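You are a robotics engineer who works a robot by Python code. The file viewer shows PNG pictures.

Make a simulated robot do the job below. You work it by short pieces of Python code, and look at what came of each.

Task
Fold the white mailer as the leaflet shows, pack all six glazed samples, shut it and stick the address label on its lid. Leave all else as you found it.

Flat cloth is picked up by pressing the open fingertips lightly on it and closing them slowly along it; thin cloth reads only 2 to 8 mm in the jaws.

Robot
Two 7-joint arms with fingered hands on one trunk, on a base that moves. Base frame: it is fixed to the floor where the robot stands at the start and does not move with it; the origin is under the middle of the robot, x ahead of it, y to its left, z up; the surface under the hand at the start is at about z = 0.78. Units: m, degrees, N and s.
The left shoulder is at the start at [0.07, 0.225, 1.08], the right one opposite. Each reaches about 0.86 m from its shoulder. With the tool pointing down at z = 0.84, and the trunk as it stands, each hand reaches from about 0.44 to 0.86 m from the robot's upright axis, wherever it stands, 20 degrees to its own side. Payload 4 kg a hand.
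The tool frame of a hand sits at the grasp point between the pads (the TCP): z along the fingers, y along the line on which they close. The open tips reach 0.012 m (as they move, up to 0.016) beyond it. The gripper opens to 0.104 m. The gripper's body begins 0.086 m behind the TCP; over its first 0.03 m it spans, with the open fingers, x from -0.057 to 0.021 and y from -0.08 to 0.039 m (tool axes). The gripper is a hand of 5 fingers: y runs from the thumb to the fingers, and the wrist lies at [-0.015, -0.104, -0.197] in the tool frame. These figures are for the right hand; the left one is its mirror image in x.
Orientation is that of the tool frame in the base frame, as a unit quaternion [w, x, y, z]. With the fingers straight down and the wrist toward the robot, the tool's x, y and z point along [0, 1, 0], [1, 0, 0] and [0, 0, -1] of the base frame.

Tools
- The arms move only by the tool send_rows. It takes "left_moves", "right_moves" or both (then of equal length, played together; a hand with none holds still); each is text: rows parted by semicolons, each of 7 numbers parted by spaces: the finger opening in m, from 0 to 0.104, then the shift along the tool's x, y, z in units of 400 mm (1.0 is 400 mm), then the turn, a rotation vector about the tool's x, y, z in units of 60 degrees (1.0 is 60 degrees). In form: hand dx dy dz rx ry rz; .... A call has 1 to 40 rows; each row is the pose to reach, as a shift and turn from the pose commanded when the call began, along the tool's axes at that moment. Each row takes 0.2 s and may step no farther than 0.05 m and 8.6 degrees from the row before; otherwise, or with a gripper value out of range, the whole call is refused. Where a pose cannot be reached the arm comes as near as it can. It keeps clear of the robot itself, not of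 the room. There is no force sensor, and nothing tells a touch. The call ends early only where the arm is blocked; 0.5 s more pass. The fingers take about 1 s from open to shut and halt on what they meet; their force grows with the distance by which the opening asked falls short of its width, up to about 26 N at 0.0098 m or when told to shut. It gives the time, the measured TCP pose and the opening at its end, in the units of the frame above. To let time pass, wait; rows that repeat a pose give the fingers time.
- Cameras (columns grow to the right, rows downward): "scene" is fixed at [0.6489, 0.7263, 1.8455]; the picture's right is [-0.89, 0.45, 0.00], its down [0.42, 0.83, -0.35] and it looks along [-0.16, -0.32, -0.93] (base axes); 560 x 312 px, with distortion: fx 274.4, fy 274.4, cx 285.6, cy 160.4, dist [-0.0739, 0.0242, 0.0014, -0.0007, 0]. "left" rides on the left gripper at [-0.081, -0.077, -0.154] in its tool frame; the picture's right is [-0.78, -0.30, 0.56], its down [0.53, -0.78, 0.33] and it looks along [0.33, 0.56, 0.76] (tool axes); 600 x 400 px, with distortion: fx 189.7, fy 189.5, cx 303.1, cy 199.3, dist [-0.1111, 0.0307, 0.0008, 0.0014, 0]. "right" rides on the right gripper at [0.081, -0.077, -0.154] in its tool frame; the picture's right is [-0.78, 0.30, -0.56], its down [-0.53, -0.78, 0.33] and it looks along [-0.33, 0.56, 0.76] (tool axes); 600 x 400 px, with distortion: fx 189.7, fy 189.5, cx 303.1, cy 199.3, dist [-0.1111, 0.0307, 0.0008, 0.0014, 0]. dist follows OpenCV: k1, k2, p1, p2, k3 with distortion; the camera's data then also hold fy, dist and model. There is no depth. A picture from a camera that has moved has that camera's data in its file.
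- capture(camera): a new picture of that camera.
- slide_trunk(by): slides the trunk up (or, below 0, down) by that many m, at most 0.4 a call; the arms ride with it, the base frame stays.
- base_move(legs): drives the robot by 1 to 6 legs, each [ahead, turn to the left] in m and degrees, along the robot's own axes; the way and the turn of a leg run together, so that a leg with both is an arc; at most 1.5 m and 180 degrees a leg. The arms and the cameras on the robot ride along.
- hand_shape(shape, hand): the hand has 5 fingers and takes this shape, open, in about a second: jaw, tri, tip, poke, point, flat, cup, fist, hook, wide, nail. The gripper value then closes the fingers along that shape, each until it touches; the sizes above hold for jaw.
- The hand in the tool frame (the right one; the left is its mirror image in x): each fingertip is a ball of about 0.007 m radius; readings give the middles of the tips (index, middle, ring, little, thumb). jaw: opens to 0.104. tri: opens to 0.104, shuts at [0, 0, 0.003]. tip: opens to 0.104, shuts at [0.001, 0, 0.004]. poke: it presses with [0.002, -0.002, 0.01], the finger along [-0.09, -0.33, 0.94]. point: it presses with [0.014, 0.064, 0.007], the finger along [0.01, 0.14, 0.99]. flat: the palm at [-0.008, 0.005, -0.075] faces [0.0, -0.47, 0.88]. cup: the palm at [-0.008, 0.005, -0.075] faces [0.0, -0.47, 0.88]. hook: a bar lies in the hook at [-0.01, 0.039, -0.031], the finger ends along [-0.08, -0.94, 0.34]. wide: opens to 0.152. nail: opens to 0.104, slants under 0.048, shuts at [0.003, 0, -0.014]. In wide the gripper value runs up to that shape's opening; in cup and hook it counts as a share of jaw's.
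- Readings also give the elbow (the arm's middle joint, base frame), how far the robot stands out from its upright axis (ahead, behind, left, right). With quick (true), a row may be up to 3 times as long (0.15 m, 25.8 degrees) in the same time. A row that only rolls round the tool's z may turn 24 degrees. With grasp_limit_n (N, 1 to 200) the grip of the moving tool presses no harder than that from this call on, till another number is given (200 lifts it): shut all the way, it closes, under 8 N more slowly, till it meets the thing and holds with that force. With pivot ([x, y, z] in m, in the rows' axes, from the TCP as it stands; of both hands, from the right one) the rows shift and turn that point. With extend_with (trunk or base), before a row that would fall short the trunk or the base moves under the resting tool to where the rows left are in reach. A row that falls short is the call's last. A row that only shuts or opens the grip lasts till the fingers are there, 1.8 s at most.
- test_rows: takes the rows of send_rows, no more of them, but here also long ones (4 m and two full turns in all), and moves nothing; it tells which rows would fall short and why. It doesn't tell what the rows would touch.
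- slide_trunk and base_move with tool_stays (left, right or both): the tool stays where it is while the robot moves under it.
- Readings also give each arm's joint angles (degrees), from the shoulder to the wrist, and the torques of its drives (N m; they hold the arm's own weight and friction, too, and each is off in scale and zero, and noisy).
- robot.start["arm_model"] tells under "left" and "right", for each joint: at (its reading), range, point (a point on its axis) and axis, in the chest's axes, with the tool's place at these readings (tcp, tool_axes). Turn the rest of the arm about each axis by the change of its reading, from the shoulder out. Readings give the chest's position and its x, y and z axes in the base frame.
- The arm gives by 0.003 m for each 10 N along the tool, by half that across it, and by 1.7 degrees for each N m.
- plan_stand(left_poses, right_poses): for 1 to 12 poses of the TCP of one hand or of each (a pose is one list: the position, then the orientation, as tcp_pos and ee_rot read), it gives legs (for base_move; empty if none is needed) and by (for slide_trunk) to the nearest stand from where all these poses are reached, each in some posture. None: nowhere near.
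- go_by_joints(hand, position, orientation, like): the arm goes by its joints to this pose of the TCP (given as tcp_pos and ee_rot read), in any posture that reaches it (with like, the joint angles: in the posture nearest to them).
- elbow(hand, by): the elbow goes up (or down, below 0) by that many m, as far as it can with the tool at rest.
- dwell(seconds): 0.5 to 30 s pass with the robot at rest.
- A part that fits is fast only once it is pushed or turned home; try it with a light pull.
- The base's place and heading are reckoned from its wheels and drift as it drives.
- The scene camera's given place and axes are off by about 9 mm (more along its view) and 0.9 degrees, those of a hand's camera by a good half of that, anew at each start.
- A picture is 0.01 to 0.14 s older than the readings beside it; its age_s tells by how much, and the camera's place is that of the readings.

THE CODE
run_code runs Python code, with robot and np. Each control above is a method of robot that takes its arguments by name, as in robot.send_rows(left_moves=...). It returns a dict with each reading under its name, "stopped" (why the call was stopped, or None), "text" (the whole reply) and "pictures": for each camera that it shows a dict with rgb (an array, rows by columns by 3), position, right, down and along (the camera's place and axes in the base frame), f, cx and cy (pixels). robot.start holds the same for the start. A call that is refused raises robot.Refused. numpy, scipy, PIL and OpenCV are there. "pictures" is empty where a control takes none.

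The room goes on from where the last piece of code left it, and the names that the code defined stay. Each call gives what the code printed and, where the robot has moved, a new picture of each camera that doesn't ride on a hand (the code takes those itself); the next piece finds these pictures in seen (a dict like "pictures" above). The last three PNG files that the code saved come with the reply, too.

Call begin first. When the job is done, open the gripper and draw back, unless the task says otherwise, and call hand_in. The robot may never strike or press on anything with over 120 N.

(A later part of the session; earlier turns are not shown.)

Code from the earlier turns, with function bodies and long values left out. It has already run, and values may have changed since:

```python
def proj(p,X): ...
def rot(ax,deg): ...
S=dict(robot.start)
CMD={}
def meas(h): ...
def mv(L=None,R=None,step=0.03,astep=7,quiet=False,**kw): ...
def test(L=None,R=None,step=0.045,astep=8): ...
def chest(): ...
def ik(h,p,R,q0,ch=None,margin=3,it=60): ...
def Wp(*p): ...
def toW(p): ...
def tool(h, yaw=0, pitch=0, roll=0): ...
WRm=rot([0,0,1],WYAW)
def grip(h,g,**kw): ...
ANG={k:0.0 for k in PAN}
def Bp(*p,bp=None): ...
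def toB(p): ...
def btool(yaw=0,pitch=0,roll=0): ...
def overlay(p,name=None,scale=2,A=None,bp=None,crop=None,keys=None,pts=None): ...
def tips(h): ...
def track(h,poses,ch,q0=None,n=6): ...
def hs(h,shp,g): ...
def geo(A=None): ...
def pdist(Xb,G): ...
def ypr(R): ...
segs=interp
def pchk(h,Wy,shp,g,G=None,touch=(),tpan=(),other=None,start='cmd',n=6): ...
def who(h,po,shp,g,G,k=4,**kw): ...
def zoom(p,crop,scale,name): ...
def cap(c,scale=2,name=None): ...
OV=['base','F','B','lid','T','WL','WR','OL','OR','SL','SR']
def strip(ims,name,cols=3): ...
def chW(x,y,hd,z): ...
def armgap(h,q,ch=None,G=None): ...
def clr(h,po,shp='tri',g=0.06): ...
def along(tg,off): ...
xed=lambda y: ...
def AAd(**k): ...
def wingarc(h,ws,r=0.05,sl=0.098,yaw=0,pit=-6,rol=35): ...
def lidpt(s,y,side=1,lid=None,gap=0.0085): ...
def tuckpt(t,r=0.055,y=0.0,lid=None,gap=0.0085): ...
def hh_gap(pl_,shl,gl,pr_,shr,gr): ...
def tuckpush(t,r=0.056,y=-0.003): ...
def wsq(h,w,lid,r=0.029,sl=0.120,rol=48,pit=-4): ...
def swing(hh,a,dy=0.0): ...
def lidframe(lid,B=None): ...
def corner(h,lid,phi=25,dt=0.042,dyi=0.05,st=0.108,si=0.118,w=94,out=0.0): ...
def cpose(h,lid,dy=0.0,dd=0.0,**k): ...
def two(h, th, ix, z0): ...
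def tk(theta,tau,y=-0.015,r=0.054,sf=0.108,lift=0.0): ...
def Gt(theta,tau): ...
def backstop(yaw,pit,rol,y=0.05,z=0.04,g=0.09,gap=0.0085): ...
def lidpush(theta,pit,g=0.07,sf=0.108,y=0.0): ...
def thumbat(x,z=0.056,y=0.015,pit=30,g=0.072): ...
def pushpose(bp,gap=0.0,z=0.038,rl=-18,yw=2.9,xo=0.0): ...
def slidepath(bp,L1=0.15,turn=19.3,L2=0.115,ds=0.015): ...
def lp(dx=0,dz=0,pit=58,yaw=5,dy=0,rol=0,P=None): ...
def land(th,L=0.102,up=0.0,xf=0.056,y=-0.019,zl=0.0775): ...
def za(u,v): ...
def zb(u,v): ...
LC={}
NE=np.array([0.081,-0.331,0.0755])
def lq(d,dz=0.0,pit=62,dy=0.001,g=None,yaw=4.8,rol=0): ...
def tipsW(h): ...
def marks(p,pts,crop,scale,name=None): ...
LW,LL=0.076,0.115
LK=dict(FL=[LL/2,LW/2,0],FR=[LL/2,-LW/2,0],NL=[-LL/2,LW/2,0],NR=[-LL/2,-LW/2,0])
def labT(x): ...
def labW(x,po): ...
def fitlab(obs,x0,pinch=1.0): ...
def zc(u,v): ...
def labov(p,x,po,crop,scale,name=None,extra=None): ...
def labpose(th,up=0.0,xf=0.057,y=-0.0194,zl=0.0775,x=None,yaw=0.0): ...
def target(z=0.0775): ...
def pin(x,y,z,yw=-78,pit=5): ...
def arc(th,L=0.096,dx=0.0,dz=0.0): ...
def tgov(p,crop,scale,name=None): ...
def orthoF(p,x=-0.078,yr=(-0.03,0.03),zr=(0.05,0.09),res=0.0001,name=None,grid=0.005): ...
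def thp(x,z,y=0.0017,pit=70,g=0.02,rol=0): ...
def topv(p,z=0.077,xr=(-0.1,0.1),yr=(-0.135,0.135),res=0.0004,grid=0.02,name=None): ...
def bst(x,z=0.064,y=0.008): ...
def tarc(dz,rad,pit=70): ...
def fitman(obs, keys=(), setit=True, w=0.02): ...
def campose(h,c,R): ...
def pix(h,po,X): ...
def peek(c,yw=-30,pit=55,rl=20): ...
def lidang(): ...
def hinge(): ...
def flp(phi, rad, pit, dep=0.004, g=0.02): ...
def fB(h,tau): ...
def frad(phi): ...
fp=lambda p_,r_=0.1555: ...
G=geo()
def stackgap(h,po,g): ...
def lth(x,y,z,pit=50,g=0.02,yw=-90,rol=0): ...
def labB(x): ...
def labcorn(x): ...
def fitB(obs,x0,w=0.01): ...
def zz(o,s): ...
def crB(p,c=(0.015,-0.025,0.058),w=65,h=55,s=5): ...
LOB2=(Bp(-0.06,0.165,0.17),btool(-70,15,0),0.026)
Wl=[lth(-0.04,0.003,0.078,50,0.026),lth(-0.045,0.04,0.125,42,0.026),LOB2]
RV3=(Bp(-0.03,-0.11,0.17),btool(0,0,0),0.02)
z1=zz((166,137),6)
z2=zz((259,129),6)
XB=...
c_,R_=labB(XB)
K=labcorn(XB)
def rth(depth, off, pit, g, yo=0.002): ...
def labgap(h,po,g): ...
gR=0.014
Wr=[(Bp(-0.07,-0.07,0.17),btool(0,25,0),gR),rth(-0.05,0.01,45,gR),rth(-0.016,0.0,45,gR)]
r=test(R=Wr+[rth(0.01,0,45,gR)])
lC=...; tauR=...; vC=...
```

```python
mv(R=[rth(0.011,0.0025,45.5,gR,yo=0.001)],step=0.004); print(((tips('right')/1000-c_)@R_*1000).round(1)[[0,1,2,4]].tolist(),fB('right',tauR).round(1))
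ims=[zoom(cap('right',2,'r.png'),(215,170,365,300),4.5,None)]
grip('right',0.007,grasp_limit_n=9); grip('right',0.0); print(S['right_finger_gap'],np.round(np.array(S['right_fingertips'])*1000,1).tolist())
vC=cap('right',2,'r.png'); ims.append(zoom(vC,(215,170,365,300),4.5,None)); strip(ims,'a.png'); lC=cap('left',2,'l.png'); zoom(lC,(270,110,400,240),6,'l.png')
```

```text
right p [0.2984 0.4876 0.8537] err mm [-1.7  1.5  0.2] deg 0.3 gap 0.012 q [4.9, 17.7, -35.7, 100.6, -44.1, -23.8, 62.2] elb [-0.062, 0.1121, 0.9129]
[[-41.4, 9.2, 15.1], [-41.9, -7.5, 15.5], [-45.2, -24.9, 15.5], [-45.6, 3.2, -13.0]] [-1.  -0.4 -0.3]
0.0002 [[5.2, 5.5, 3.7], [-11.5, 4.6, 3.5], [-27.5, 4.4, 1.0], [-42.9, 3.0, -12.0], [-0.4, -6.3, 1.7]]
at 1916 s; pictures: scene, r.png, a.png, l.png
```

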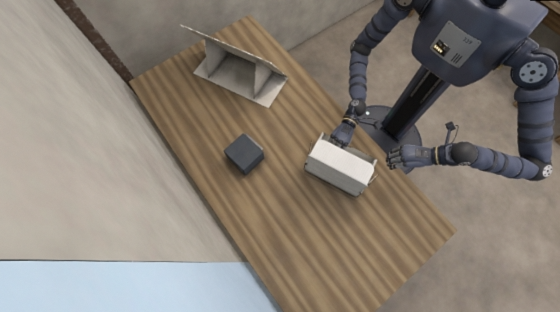

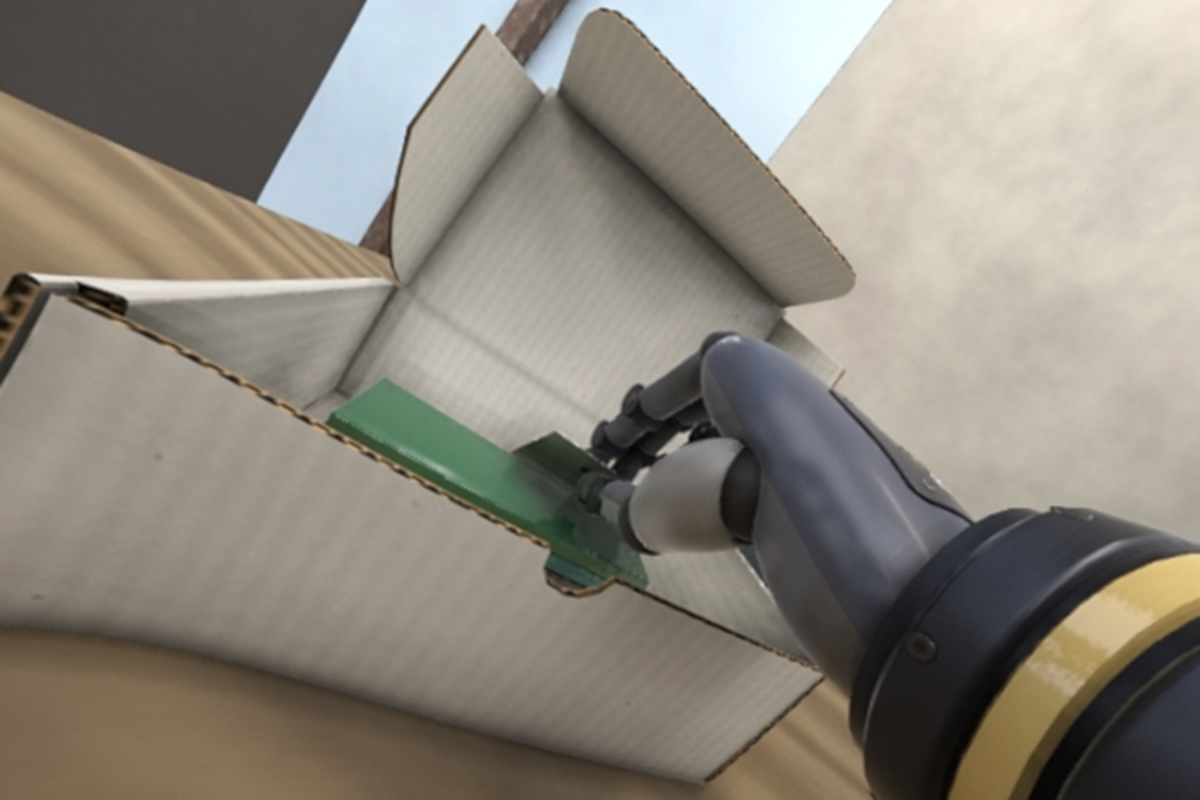

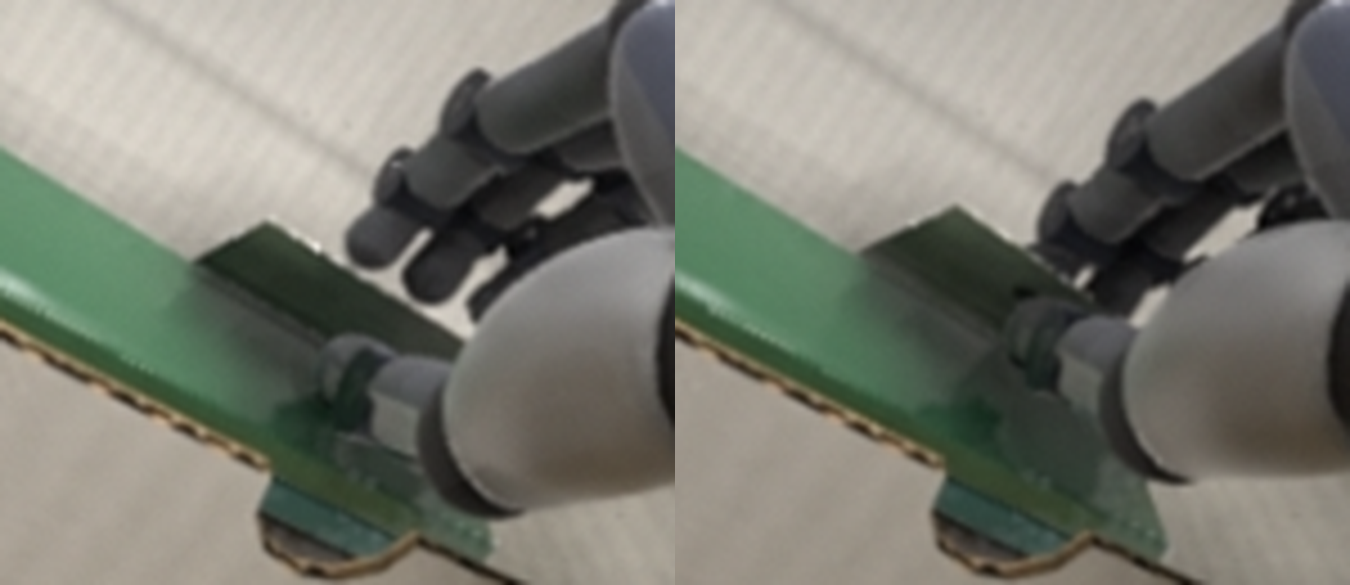

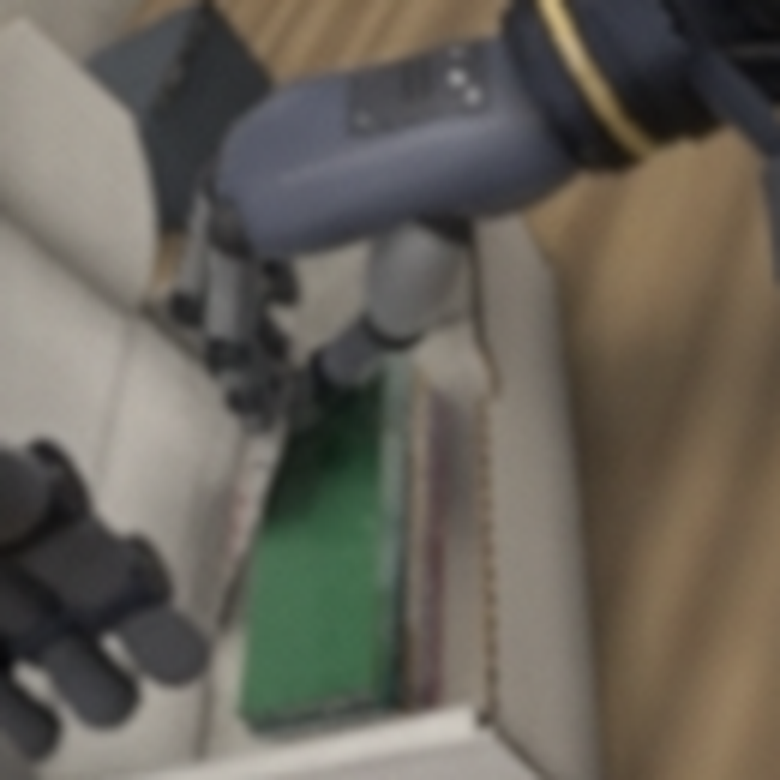

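```python
p0=toB(CMD['right'][0]); print(p0)
W4=[(Bp(p0+[-0.005,0,0.022]),btool(1,46,0),0.0),(Bp(p0+[-0.025,0,0.06]),btool(1,52,0),0.0),(Bp(-0.07,-0.027,0.175),btool(0,62,0),0.0)]
pchk('right',W4,'jaw',0.0); r=test(R=W4)
if 'every row' in r['text']:
    mv(R=W4[:1],step=0.004,quiet=True); a=zoom(cap('right',2,'r.png'),(205,185,355,320),4.5,None)
    mv(R=W4[1:],step=0.008,astep=2)
    v4=cap('right',2,'r.png'); pl=cap('left',2,'l.png'); po4=meas('right')
    strip([a,zoom(v4,(205,185,355,320),4.5,None)],'a.png')
```

```text
[ 0.0011 -0.0264  0.0735]
gaps ['t0 15', 't1 29', 't1 55']
4 rows: every row is in reach
right fingertips at the last pose, as now bent (base frame): [[0.241, 0.457, 0.958], [0.25, 0.442, 0.958], [0.257, 0.426, 0.958], [0.254, 0.407, 0.963], [0.239, 0.448, 0.949]]
right p [0.2378 0.4481 0.9555] err mm [-2.1 -0.2  0.5] deg 0.2 gap 0.0002 q [-15.3, 9.3, -21.1, 119.7, -67.9, -8.6, 69.4] elb [-0.182, 0.1194, 0.9088]
at 1921 s; pictures: scene, r.png, l.png, a.png
```

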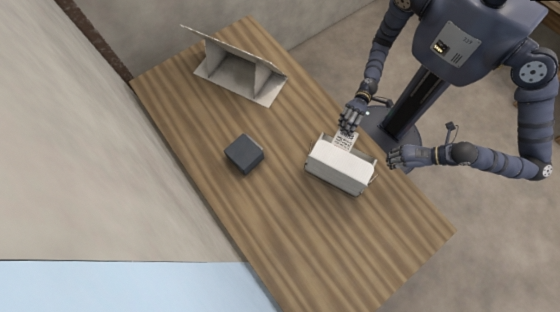

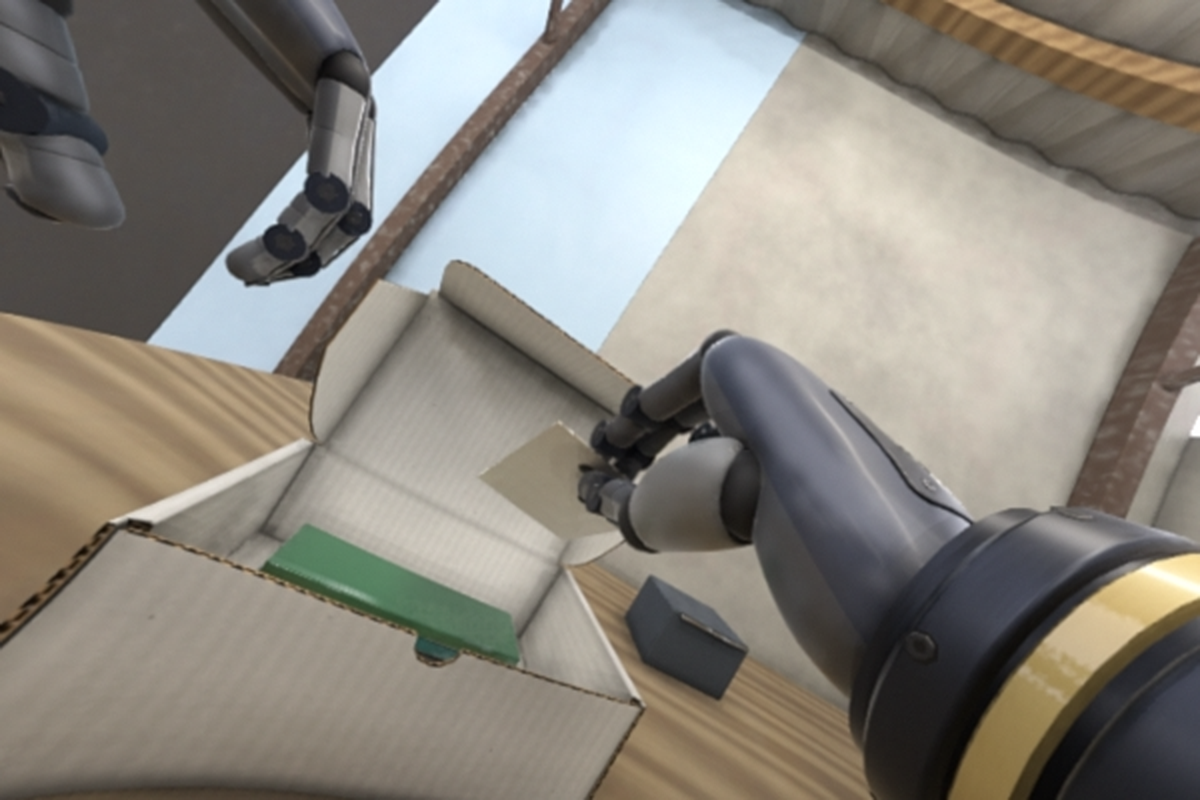

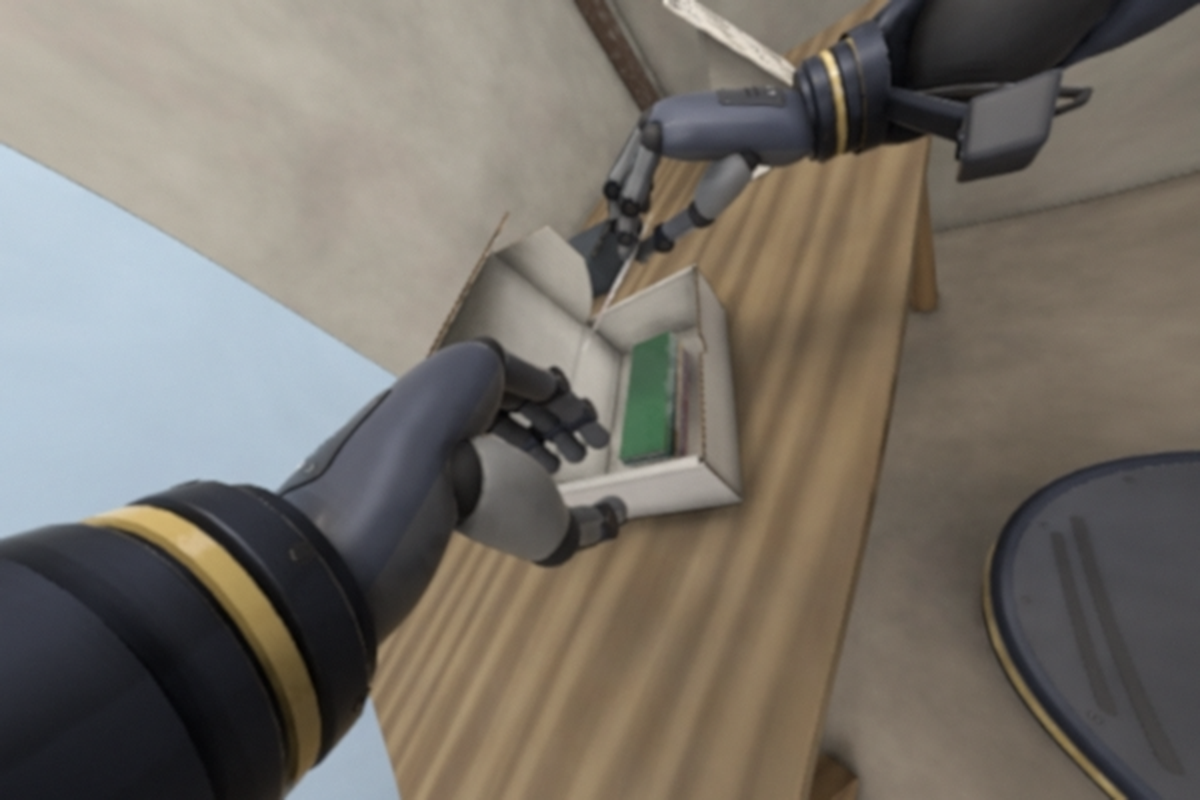

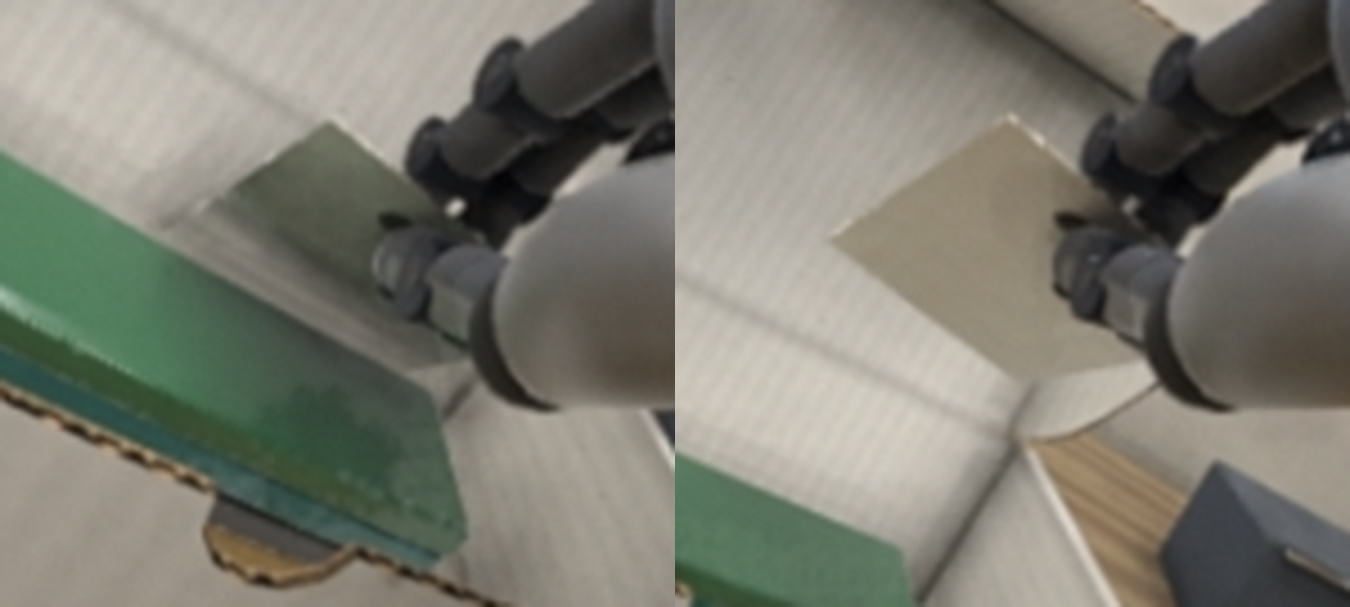

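```python
XL=fitlab([(v4,po4,dict(NL=zc(336,113),FL=zc(155,240),FR=zc(350,381)),[('FR','NR',zc(465,361)),('NL','NR',zc(400,165))])],[0,0,45,0,0,0])
t_,Rt_=labT(XL); Lp=LL/2-(Rt_.T@(np.array([0,0.0015,0.003])-t_))[0]; print('pinch to far edge',Lp)
def dpose(th,up=0.0,df=0.113,zl=0.0745):
    Rl=WRm@rot([0,0,1],4.8)@rot([0,1,0],th); far=Wp(np.r_[NE[:2],zl+up]+rot([0,0,1],4.8)@np.array([df,0,0]))
    c=far-Rl@np.array([LL/2,0,0]); R=Rl@Rt_.T; return (c-R@t_,R,0.0)
D1=dpose(32,0.03); print(ypr(D1[1]),toW(D1[0]))
W5=[(Bp(-0.115,-0.05,0.18),btool(-3,62,0),0.0),(Bp(-0.11,-0.2,0.18),btool(-8,62,0),0.0),dpose(32,0.05,df=0.03),D1]
poses=[p for s in segs(W5,6,CMD['right'][:2]) for p in s]
pchk('right',W5,'jaw',0.0); cl=np.array([clr('right',p,g=0.0) for p in poses]).min(0); print(cl)
lg=min(pdist(toB(np.array([labW(XL,p)[0]+labW(XL,p)[1]@np.array(v) for v in list(LK.values())+[[LL/2,0,0],[0,LW/2,0],[0,-LW/2,0]]])),G).min() for p in poses); print('label-box',lg)
r=test(R=W5+[dpose(32)])
if 'every row' in r['text'] and cl.min()>30 and lg>0.012:
    mv(R=W5,step=0.014,astep=2)
    v5=cap('right',2,'r.png'); labov(v5,XL,meas('right'),(140,180,360,390),4.5,'a.png',[Wp(LC[k]) for k in ('FL','FR','NR','NL')])
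```

```text
x [-2.6 -0.9 42.8  8.2  2.8 -1.1] res [ 0.  -0.   0.  -0.   0.   0.1  0.1 -0.1  0. ]
pinch in label frame [-39.9   2.    0.1]
pinch to far edge 0.09743117660303943
[-8.3701 60.4849 -6.4984] [ 0.1078 -0.327   0.1564]
gaps ['ttip 83', 'ttip 93', 'wrist 32', 'wrist 25']
[262  70  45]
label-box 0.04683419380117016
13 rows: every row is in reach
right fingertips at the last pose, as now bent (base frame): [[0.552, 0.277, 0.909], [0.557, 0.261, 0.91], [0.561, 0.244, 0.911], [0.556, 0.227, 0.92], [0.548, 0.269, 0.9]]
right p [0.5471 0.2684 0.9372] err mm [-1.3 -0.   0.8] deg 0.3 gap 0.0002 q [23.9, 16.1, 4.5, 66.9, -60.5, 18.5, 68.5] elb [0.04, 0.1386, 0.9484]
at 1929 s; pictures: scene, r.png, a.png
```

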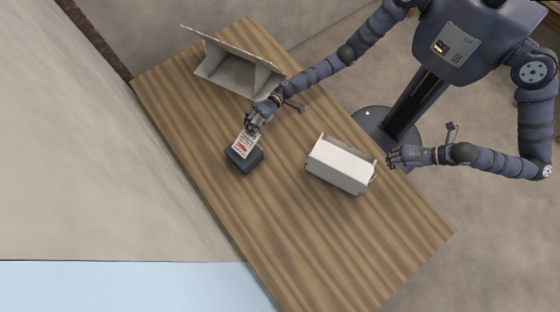

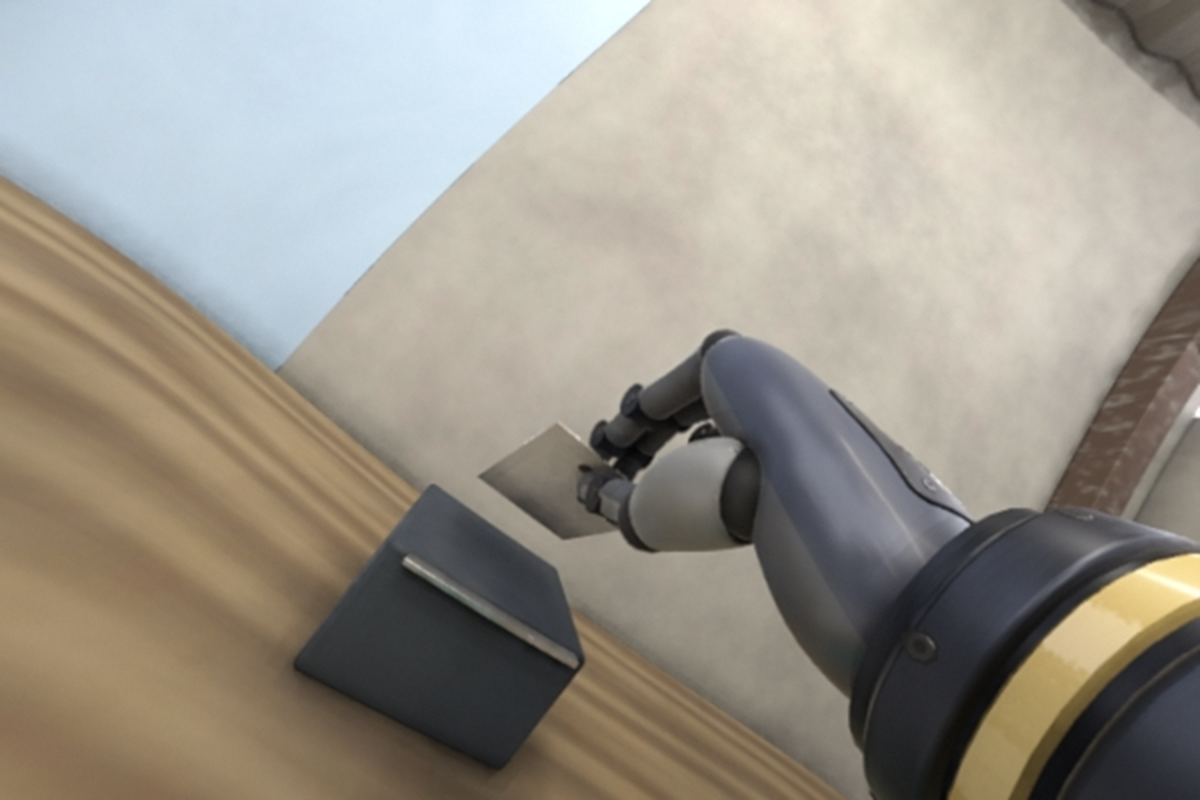

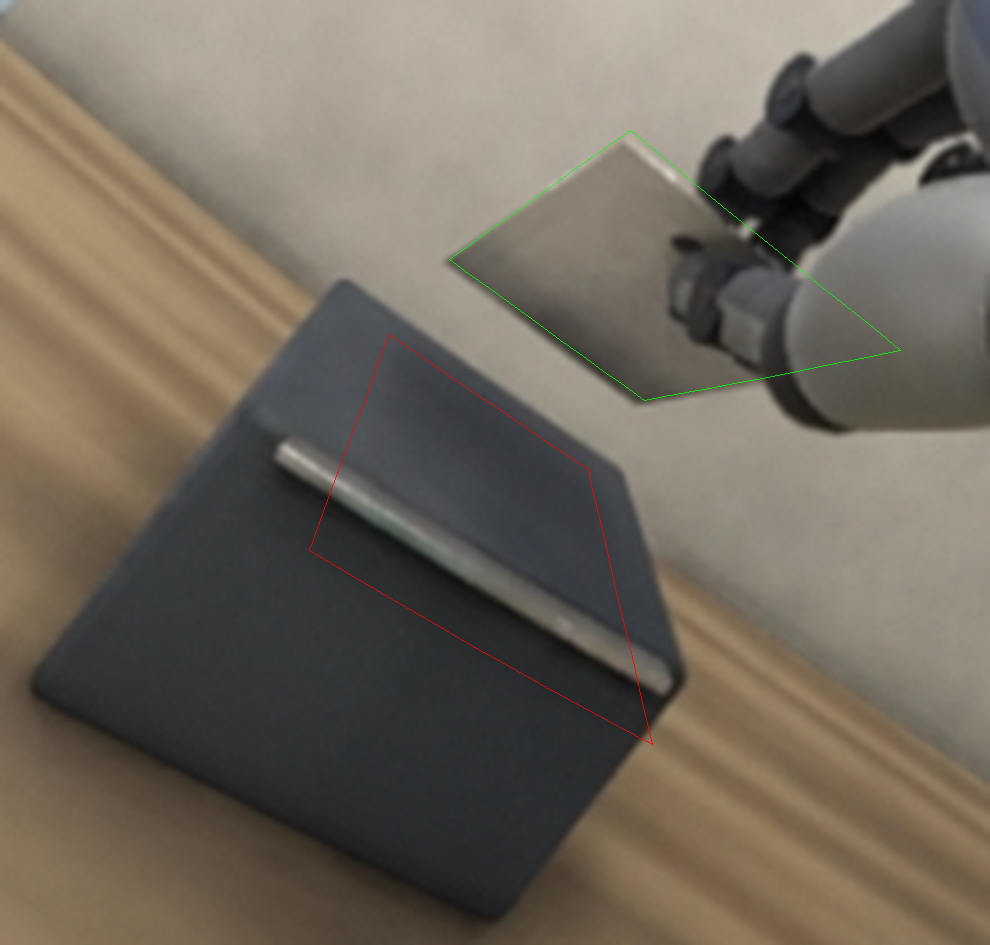

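```python
D0=dpose(32,0.0,df=0.111)
def darc(th,dx=0.0,dz=0.0,g=0.0):
    a,b=np.radians(th),np.radians(32)
    return (D0[0]+WRm@rot([0,0,1],4.8)@np.array([-Lp*(np.cos(a)-np.cos(b))+dx,0,Lp*(np.sin(a)-np.sin(b))+dz]),D0[1],g)
r=test(R=[darc(32),darc(18),darc(3),darc(3,dx=-0.05)]); print(armgap('right',ik('right',*darc(3)[:2],np.array(S['right_joint angles']),chest())[0]))
if 'every row' in r['text']:
    mv(R=[darc(32,dz=0.006)],step=0.006,quiet=True); mv(R=[darc(t) for t in (32,28,24,20,16,12,8,4)],step=0.003)
    a=zoom(cap('right',2,'r.png'),(205,170,355,305),4.5,None); print((tipsW('right')*1000).round(1)[[0,1,4]].tolist(),S['right_finger_gap'])
    mv(R=[darc(4,g=0.005)],quiet=True); mv(R=[darc(3,g=0.010)],quiet=True); mv(R=[darc(2,g=0.016)],quiet=True); mv(R=[darc(1.5,g=0.022)],quiet=True)
    print((tipsW('right')*1000).round(1)[[0,1,4]].tolist())
    strip([a,zoom(cap('right',2,'r.png'),(205,170,355,305),4.5,None)],'a.png')
```

```text
5 rows: every row is in reach
right fingertips at the last pose, as now bent (base frame): [[0.488, 0.256, 0.862], [0.493, 0.241, 0.863], [0.496, 0.223, 0.864], [0.493, 0.206, 0.873], [0.484, 0.248, 0.853]]
{'leaf': 64, 'box': 151, 'low': 38, 'elb': [-0.42, -0.3, 0.16]}
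right p [0.5336 0.2635 0.8631] err mm [1.  0.2 1.6] deg 0.5 gap 0.0002 q [24.1, 8.4, 17.1, 54.9, -56.8, 31.9, 50.5] elb [0.0295, 0.1753, 0.9391]
[[97.2, -322.0, 85.5], [97.9, -337.3, 86.9], [91.3, -328.3, 75.0]] 0.0002
[[101.7, -318.0, 90.1], [104.0, -334.0, 92.0], [84.6, -330.7, 59.7]]
at 1938 s; pictures: scene, r.png, a.png
```

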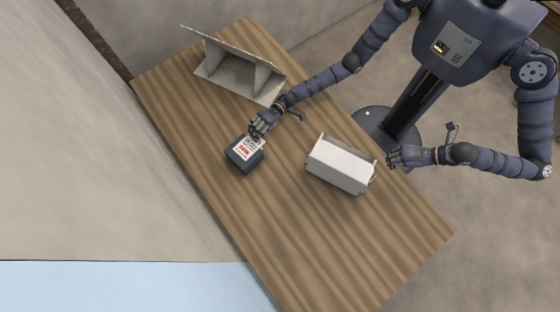

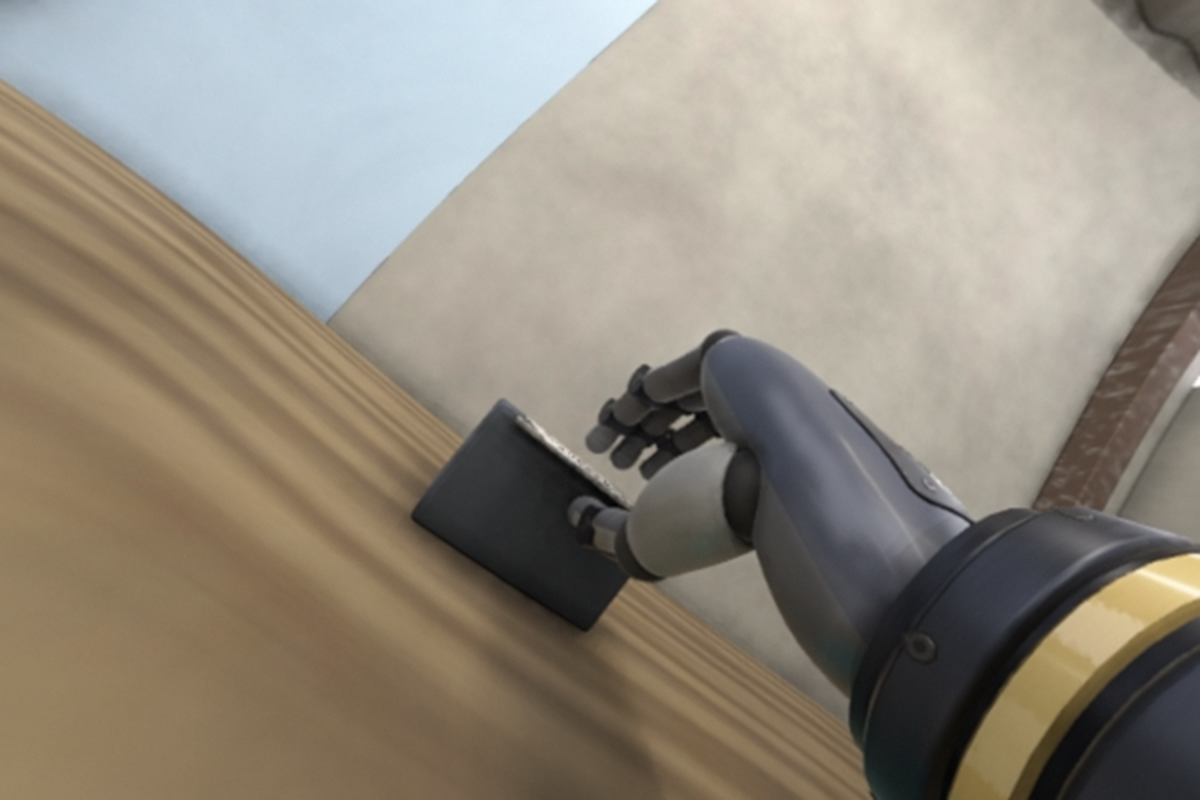

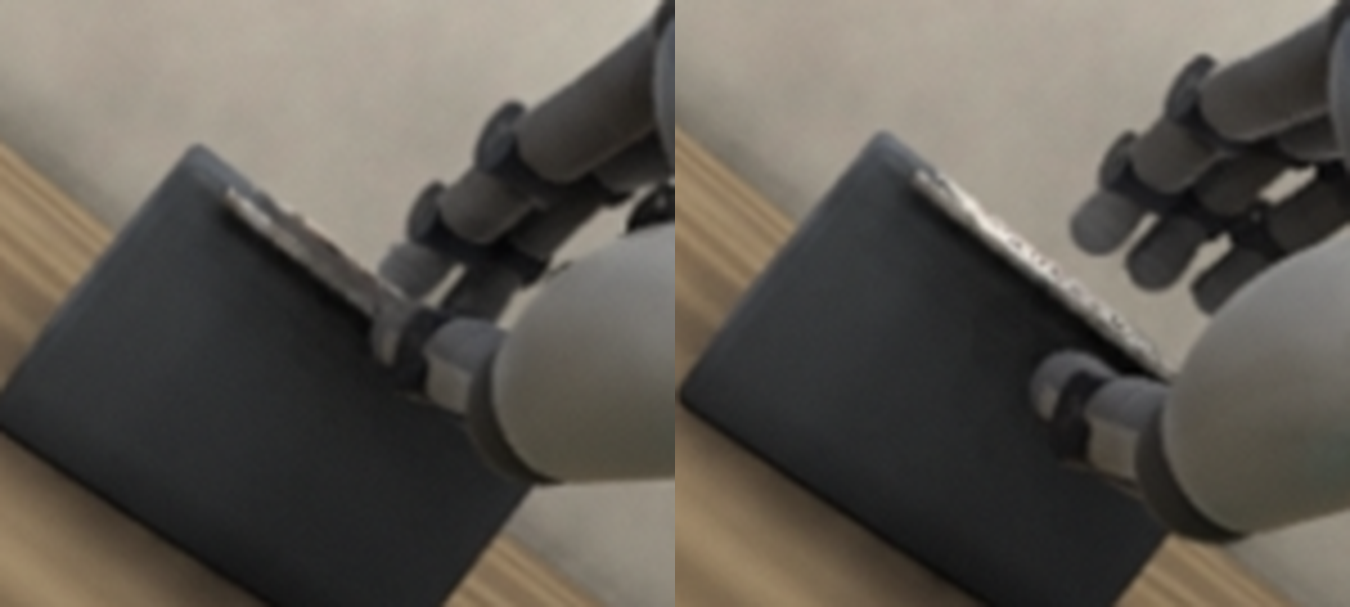

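```python
W6=[darc(1.5,dx=-0.045,g=0.022),(Wp(-0.02,-0.29,0.15),tool(None,8,40,0),0.022)]
cl=np.array([clr('right',p,g=0.02) for s in segs(W6[1:],6,W6[0][:2]) for p in s]).min(0); print(cl); r=test(R=W6)
if 'every row' in r['text']:
    mv(R=W6[:1],step=0.006,quiet=True); mv(R=W6[1:],step=0.015,astep=3,grasp_limit_n=200)
    v5=cap('right',2,'r.png')
import types
fs=[(k,v) for k,v in globals().items() if isinstance(v,types.FunctionType) and v.__code__.co_filename.startswith('code')]
fs.sort(key=lambda kv:int(kv[1].__code__.co_filename[4:]))
print([(k,v.__code__.co_filename[4:]) for k,v in fs if int(v.__code__.co_filename[4:])>200])
```

```text
[329  38  65]
4 rows: every row is in reach
right fingertips at the last pose, as now bent (base frame): [[0.428, 0.287, 0.938], [0.434, 0.271, 0.938], [0.438, 0.255, 0.941], [0.437, 0.239, 0.952], [0.403, 0.271, 0.915]]
right p [0.4142 0.275  0.9293] err mm [-1.2 -0.2 -0.7] deg 0.6 gap 0.0216 q [21.6, 57.0, -43.1, 106.1, -20.8, -31.8, 82.2] elb [0.0292, -0.0452, 1.0571]
[('clr', '207'), ('letgo', '212'), ('slide', '218'), ('pusher', '222'), ('stack_on', '223'), ('mingap', '223'), ('along', '229'), ('Dp', '229'), ('edgefitx', '238'), ('xed', '239'), ('AAd', '246'), ('wingpt', '246'), ('pointpose', '246'), ('holdpose', '246'), ('wingarc', '248'), ('lidpt', '254'), ('tuckpt', '254'), ('hh_gap', '256'), ('tuckpush', '257'), ('wsq', '261'), ('swing', '263'), ('lidframe', '265'), ('corner', '265'), ('cpose', '267'), ('two', '271'), ('tk', '271'), ('Gt', '271'), ('backstop', '271'), ('lidpush', '280'), ('thumbat', '282'), ('pushpose', '291'), ('slidepath', '292'), ('lp', '297'), ('land', '298'), ('za', '302'), ('zb', '302'), ('lq', '303'), ('tipsW', '305'), ('marks', '305'), ('labT', '311'), ('labW', '311'), ('fitlab', '311'), ('zc', '311'),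 ('labov', '311'), ('labpose', '312'), ('target', '313'), ('pin', '314'), ('arc', '316'), ('tgov', '317'), ('orthoF', '324'), ('thp', '325'), ('topv', '329'), ('bst', '330'), ('tarc', '332'), ('fitman', '336'), ('campose', '337'), ('pix', '337'), ('peek', '338'), ('bright', '338'), ('lidang', '339'), ('hinge', '339'), ('flp', '339'), ('fB', '340'), ('frad', '340'), ('fp', '346'), ('stackgap', '349'), ('lth', '349'), ('labB', '355'), ('labcorn', '355'), ('fitB', '355'), ('zz', '355'), ('z1', '355'), ('z2', '355'), ('crB', '357'), ('rth', '360'), ('labgap', '360'), ('dpose', '364'), ('darc', '365')]
at 1942 s; pictures: scene, r.png
```

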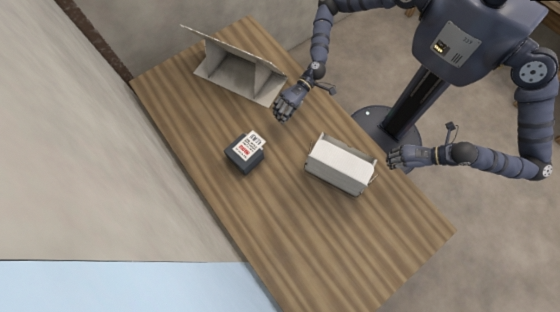

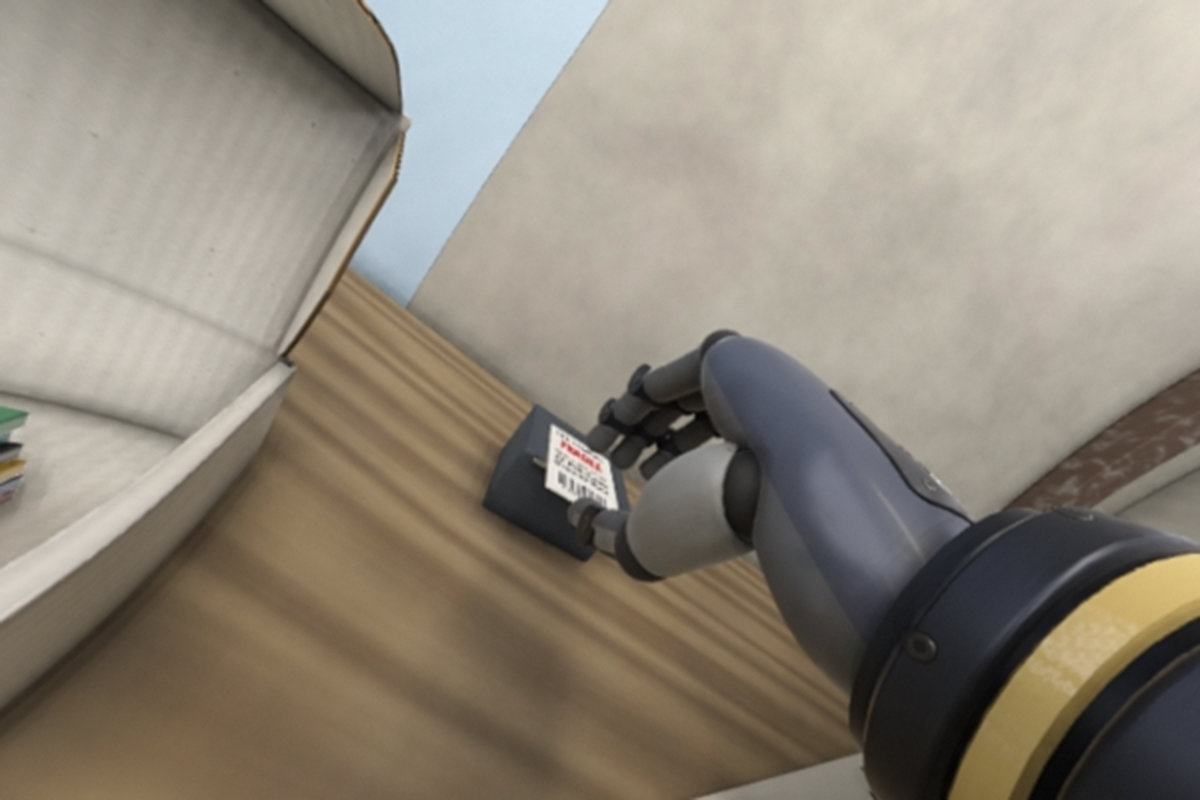

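```python
l9=cap('left',2,'l.png')
fitman([(v5,'WR',(218,-175.5),(400,78)),(v5,'lid',(152,-110),(279,357)),(v5,'OR',(78,-196.5),(297,367)),
        (l9,'OL',(-78,120),(742,499)),(l9,'OR',(-78,-196.5),(696,265)),(l9,'WR',(272,-175.5),(549,226)),(l9,'T',(368,-92),(508,212)),(l9,'lid',(152,-110),(589,323)),(l9,'lid',(302,-110),(489,254)),
        (v4,'WL',(272,175.5),(381,279)),(v4,'WL',(218,175.5),(327,348)),(v4,'OL',(-78,196.5),(108,523)),(v4,'OR',(-78,-196.5),(645,709)),(v4,'lid',(302,110),(435,291))],('lid','B','T','WL','WR'))
print(lidang())
strip([overlay(v5,None,1.5,keys=OV,crop=(0,0,300,400)),overlay(l9,None,3,keys=OV,crop=(200,90,400,290)),overlay(v4,None,2,keys=OV,crop=(40,110,340,400))],'a.png')
cp,cR=chest(); L0=ANG['lid']
for cz in (0.55,0.62):
    ch=(cp+[0,0,cz-toW(cp)[2]],cR)
    for h in ('left','right'):
        poses=[cpose(h,L0,0.03)[:2]]+[cpose(h,l)[:2] for l in np.linspace(L0,52,7)]
        sc,Q=track(h,poses,ch,None,4); print(cz,h,sc,Q[0].round(0),Q[-1].round(0),armgap(h,Q[0],ch),armgap(h,Q[-1],ch))
for l in (L0,25,52): print(l,[who(h,cpose(h,l)[:2],'jaw',round(cpose(h,l)[2],3),geo(AAd(lid=l,WL=94,WR=94)),k=5) for h in ('left','right')],hh_gap(cpose('left',l),'jaw',0.056,cpose('right',l),'jaw',0.056),clr('right',cpose('right',l)))
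print(cpose('left',L0)[2],ypr(cpose('left',L0)[1]),toB(cpose('left',L0)[0]))
```

```text
[-91.9 -32.5  18.6  -2.9  85.6  82.4  72.5  44.6] [[-0.5, 120.4], [-0.8, 0.1], [0.2, 1.0], [-0.3, -0.1], [-0.3, -1.5], [-3.8, -3.2], [-0.3, 0.5], [-2.6, 1.1], [-1.3, -3.0], [-0.1, 0.1], [0.4, -0.5], [0.0, -0.1], [0.4, -0.1], [-0.4, -0.6]]
97.28048800365427
0.55 left (8, np.float64(42.591131121233204)) [ 39.  28. -35.  71.  82. -58.  -1.] [  6.  29. -37. 101.  30. -11.  -4.] {'leaf': 680, 'box': 167, 'low': 278, 'elb': [-0.41, 0.35, 0.33]} {'leaf': 611, 'box': 162, 'low': 179, 'elb': [-0.56, 0.35, 0.26]}
Traceback (most recent call last):
  File "code368", line 12, in <module>
    sc,Q=track(h,poses,ch,None,4); print(cz,h,sc,Q[0].round(0),Q[-1].round(0),armgap(h,Q[0],ch),armgap(h,Q[-1],ch))
    ^^^^
TypeError: cannot unpack non-iterable NoneType object
at 1942 s; pictures: l.png, a.png
```

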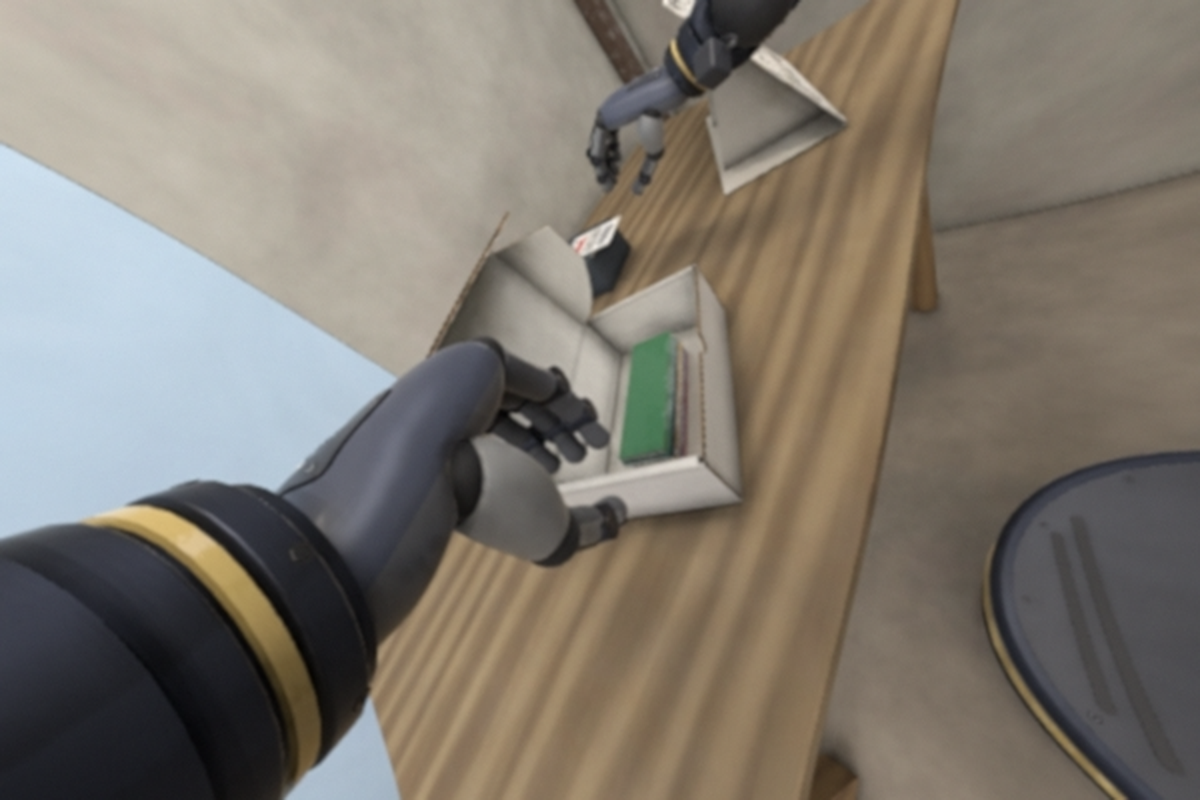

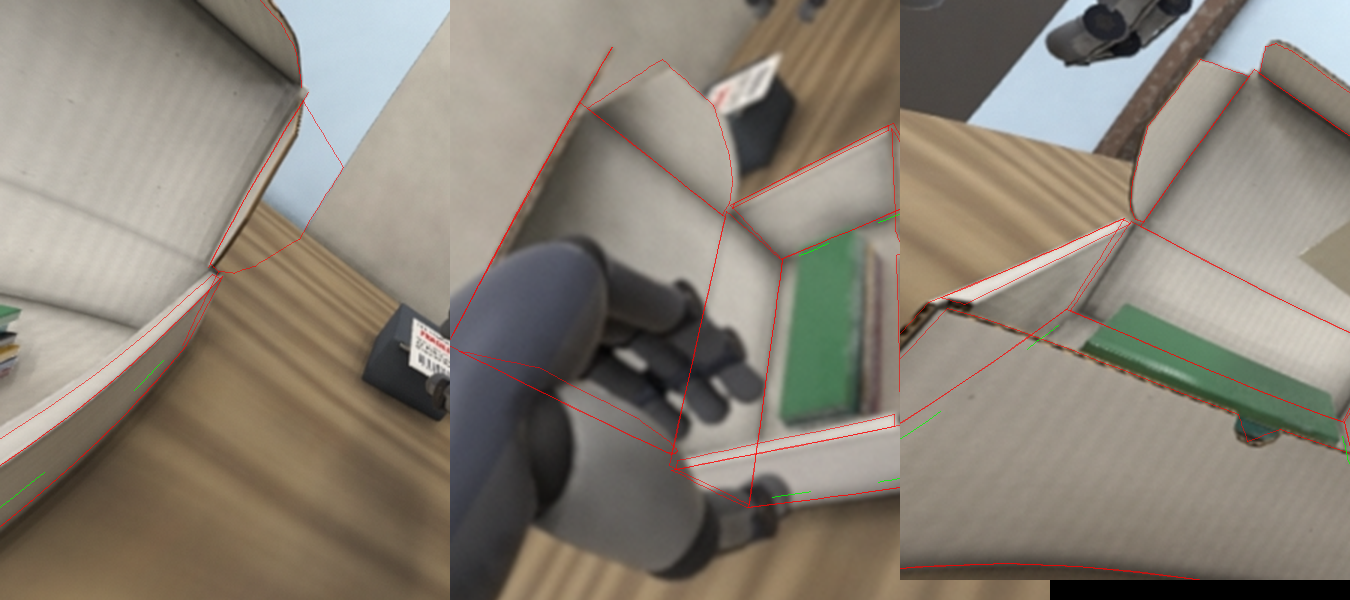

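```python
ANG['WR']=72
fitman([(v5,'WR',(272,-175.5),(399,176)),(v5,'lid',(152,-110),(279,357)),(v5,'OR',(78,-196.5),(297,367)),(v5,'lid',(302,-110),(404,116)),
        (l9,'OL',(-78,120),(742,499)),(l9,'OR',(-78,-196.5),(696,265)),(l9,'WR',(272,-175.5),(549,226)),(l9,'T',(368,-92),(508,212)),(l9,'lid',(152,-110),(589,323)),
        (v4,'WL',(272,175.5),(381,279)),(v4,'WL',(218,175.5),(327,348)),(v4,'OL',(-78,196.5),(108,523)),(v4,'OR',(-78,-196.5),(645,709)),(v4,'lid',(302,110),(435,291))],('lid','B','T','WL','WR'))
L0=ANG['lid']
print(cpose('left',L0)[2],ypr(cpose('left',L0)[1]),toB(cpose('left',L0)[0]),ypr(cpose('right',L0)[1]))
for l in (L0,25,52): print(l,[who(h,cpose(h,l)[:2],'jaw',round(cpose(h,l)[2],3),geo(AAd(lid=l,WL=94,WR=94)),k=5) for h in ('left','right')],hh_gap(cpose('left',l),'jaw',0.056,cpose('right',l),'jaw',0.056),clr('right',cpose('right',l)))
print({k:v for k,v in S.items() if 'stands' in k or 'out' in k})
for st in [(-0.656,-0.029,18),(-0.60,-0.03,10),(-0.60,-0.10,15),(-0.59,-0.18,18.6)]:
    for cz in (0.57,):
        ch=chW(*st,cz)
        for h in ('left','right'):
            poses=[cpose(h,L0,0.03)[:2]]+[cpose(h,l)[:2] for l in np.linspace(L0,52,5)]
            b=track(h,poses,ch,None,3)
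            if b is None: print(st,h,None); continue
            sc,Q=b; print(st,cz,h,sc[0],round(sc[1]),Q[0].round(0).tolist(),Q[-1].round(0).tolist(),min(armgap(h,q,ch)['leaf'] for q in Q))
```

```text
[-91.8 -32.2  18.8  -4.6  87.4  82.1  73.6  72.8] [[-0.9, 1.4], [-1.9, 0.4], [-0.1, 0.5], [3.0, 2.7], [-0.2, -0.0], [-0.6, -1.3], [-1.5, -2.1], [0.1, -0.1], [-2.2, 0.9], [0.0, -0.1], [0.2, -0.3], [-0.2, -0.1], [0.1, -0.6], [-0.7, -1.2]]
0.05846661747389034 [-38.9897   0.0892 -40.0584] [0.079  0.0935 0.1922] [38.9897  0.0892 40.0584]
-4.610153874769649 [{'itip': -1, 'ttip': 0, 'i2': 2, 't2': 3, 'mtip': 9}, {'itip': -1, 'ttip': 0, 'i2': 2, 't2': 3, 'mtip': 9}] ('itip', 'itip', 117) (275, 189, 230)
25 [{'itip': -1, 'ttip': 0, 'i2': 2, 't2': 3, 'mtip': 9}, {'itip': -1, 'ttip': 0, 'i2': 2, 't2': 3, 'mtip': 9}] ('itip', 'itip', 117) (363, 190, 126)
52 [{'itip': -1, 'ttip': 0, 'i2': 2, 't2': 3, 'mtip': 9}, {'itip': -1, 'ttip': 0, 'i2': 2, 't2': 3, 'mtip': 9}] ('itip', 'itip', 117) (421, 190, 92)
{'stands out': [0.648, 0.27, 0.545, 0.574], "right joints allow a turn about the tool's z of": [230.0, -300.0], "left joints allow a turn about the tool's z of": [200.0, -90.0], 'left hand out of reach, approached as far as the arm can': "row 4 (row 4: the arm would meet the robot's body; short by 0.011 m and 0.0 degrees)", 'right hand out of reach, approached as far as the arm can': 'row 1'}
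(-0.656, -0.029, 18) 0.57 left 6 24 [50.0, 5.0, -41.0, 46.0, 80.0, -60.0, -14.0] [21.0, 18.0, -56.0, 85.0, 53.0, -6.0, -28.0] 611
(-0.656, -0.029, 18) right None
(-0.6, -0.03, 10) 0.57 left 6 41 [35.0, 24.0, -38.0, 77.0, 78.0, -58.0, 1.0] [3.0, 26.0, -43.0, 101.0, 27.0, -7.0, -9.0] 611
(-0.6, -0.03, 10) 0.57 right 6 12 [79.0, 25.0, -135.0, 34.0, 8.0, 69.0, 117.0] [46.0, 56.0, -93.0, 82.0, 20.0, 37.0, 32.0] 61
(-0.6, -0.1, 15) 0.57 left 6 43 [40.0, 23.0, -39.0, 67.0, 86.0, -62.0, -11.0] [17.0, 37.0, -58.0, 97.0, 71.0, 2.0, -38.0] 610
(-0.6, -0.1, 15) 0.57 right 6 15 [81.0, 30.0, -132.0, 45.0, 5.0, 58.0, 120.0] [33.0, 55.0, -76.0, 88.0, 15.0, 27.0, 32.0] 49
(-0.59, -0.18, 18.6) 0.57 left 6 44 [46.0, 24.0, -40.0, 55.0, 93.0, -68.0, -22.0] [4.0, 28.0, -28.0, 93.0, 104.0, -27.0, -84.0] 611
(-0.59, -0.18, 18.6) 0.57 right 6 17 [82.0, 29.0, -130.0, 52.0, 4.0, 48.0, 124.0] [22.0, 48.0, -60.0, 91.0, -3.0, 16.0, 43.0] 31
at 1942 s; pictures: none, as the robot has not moved
```

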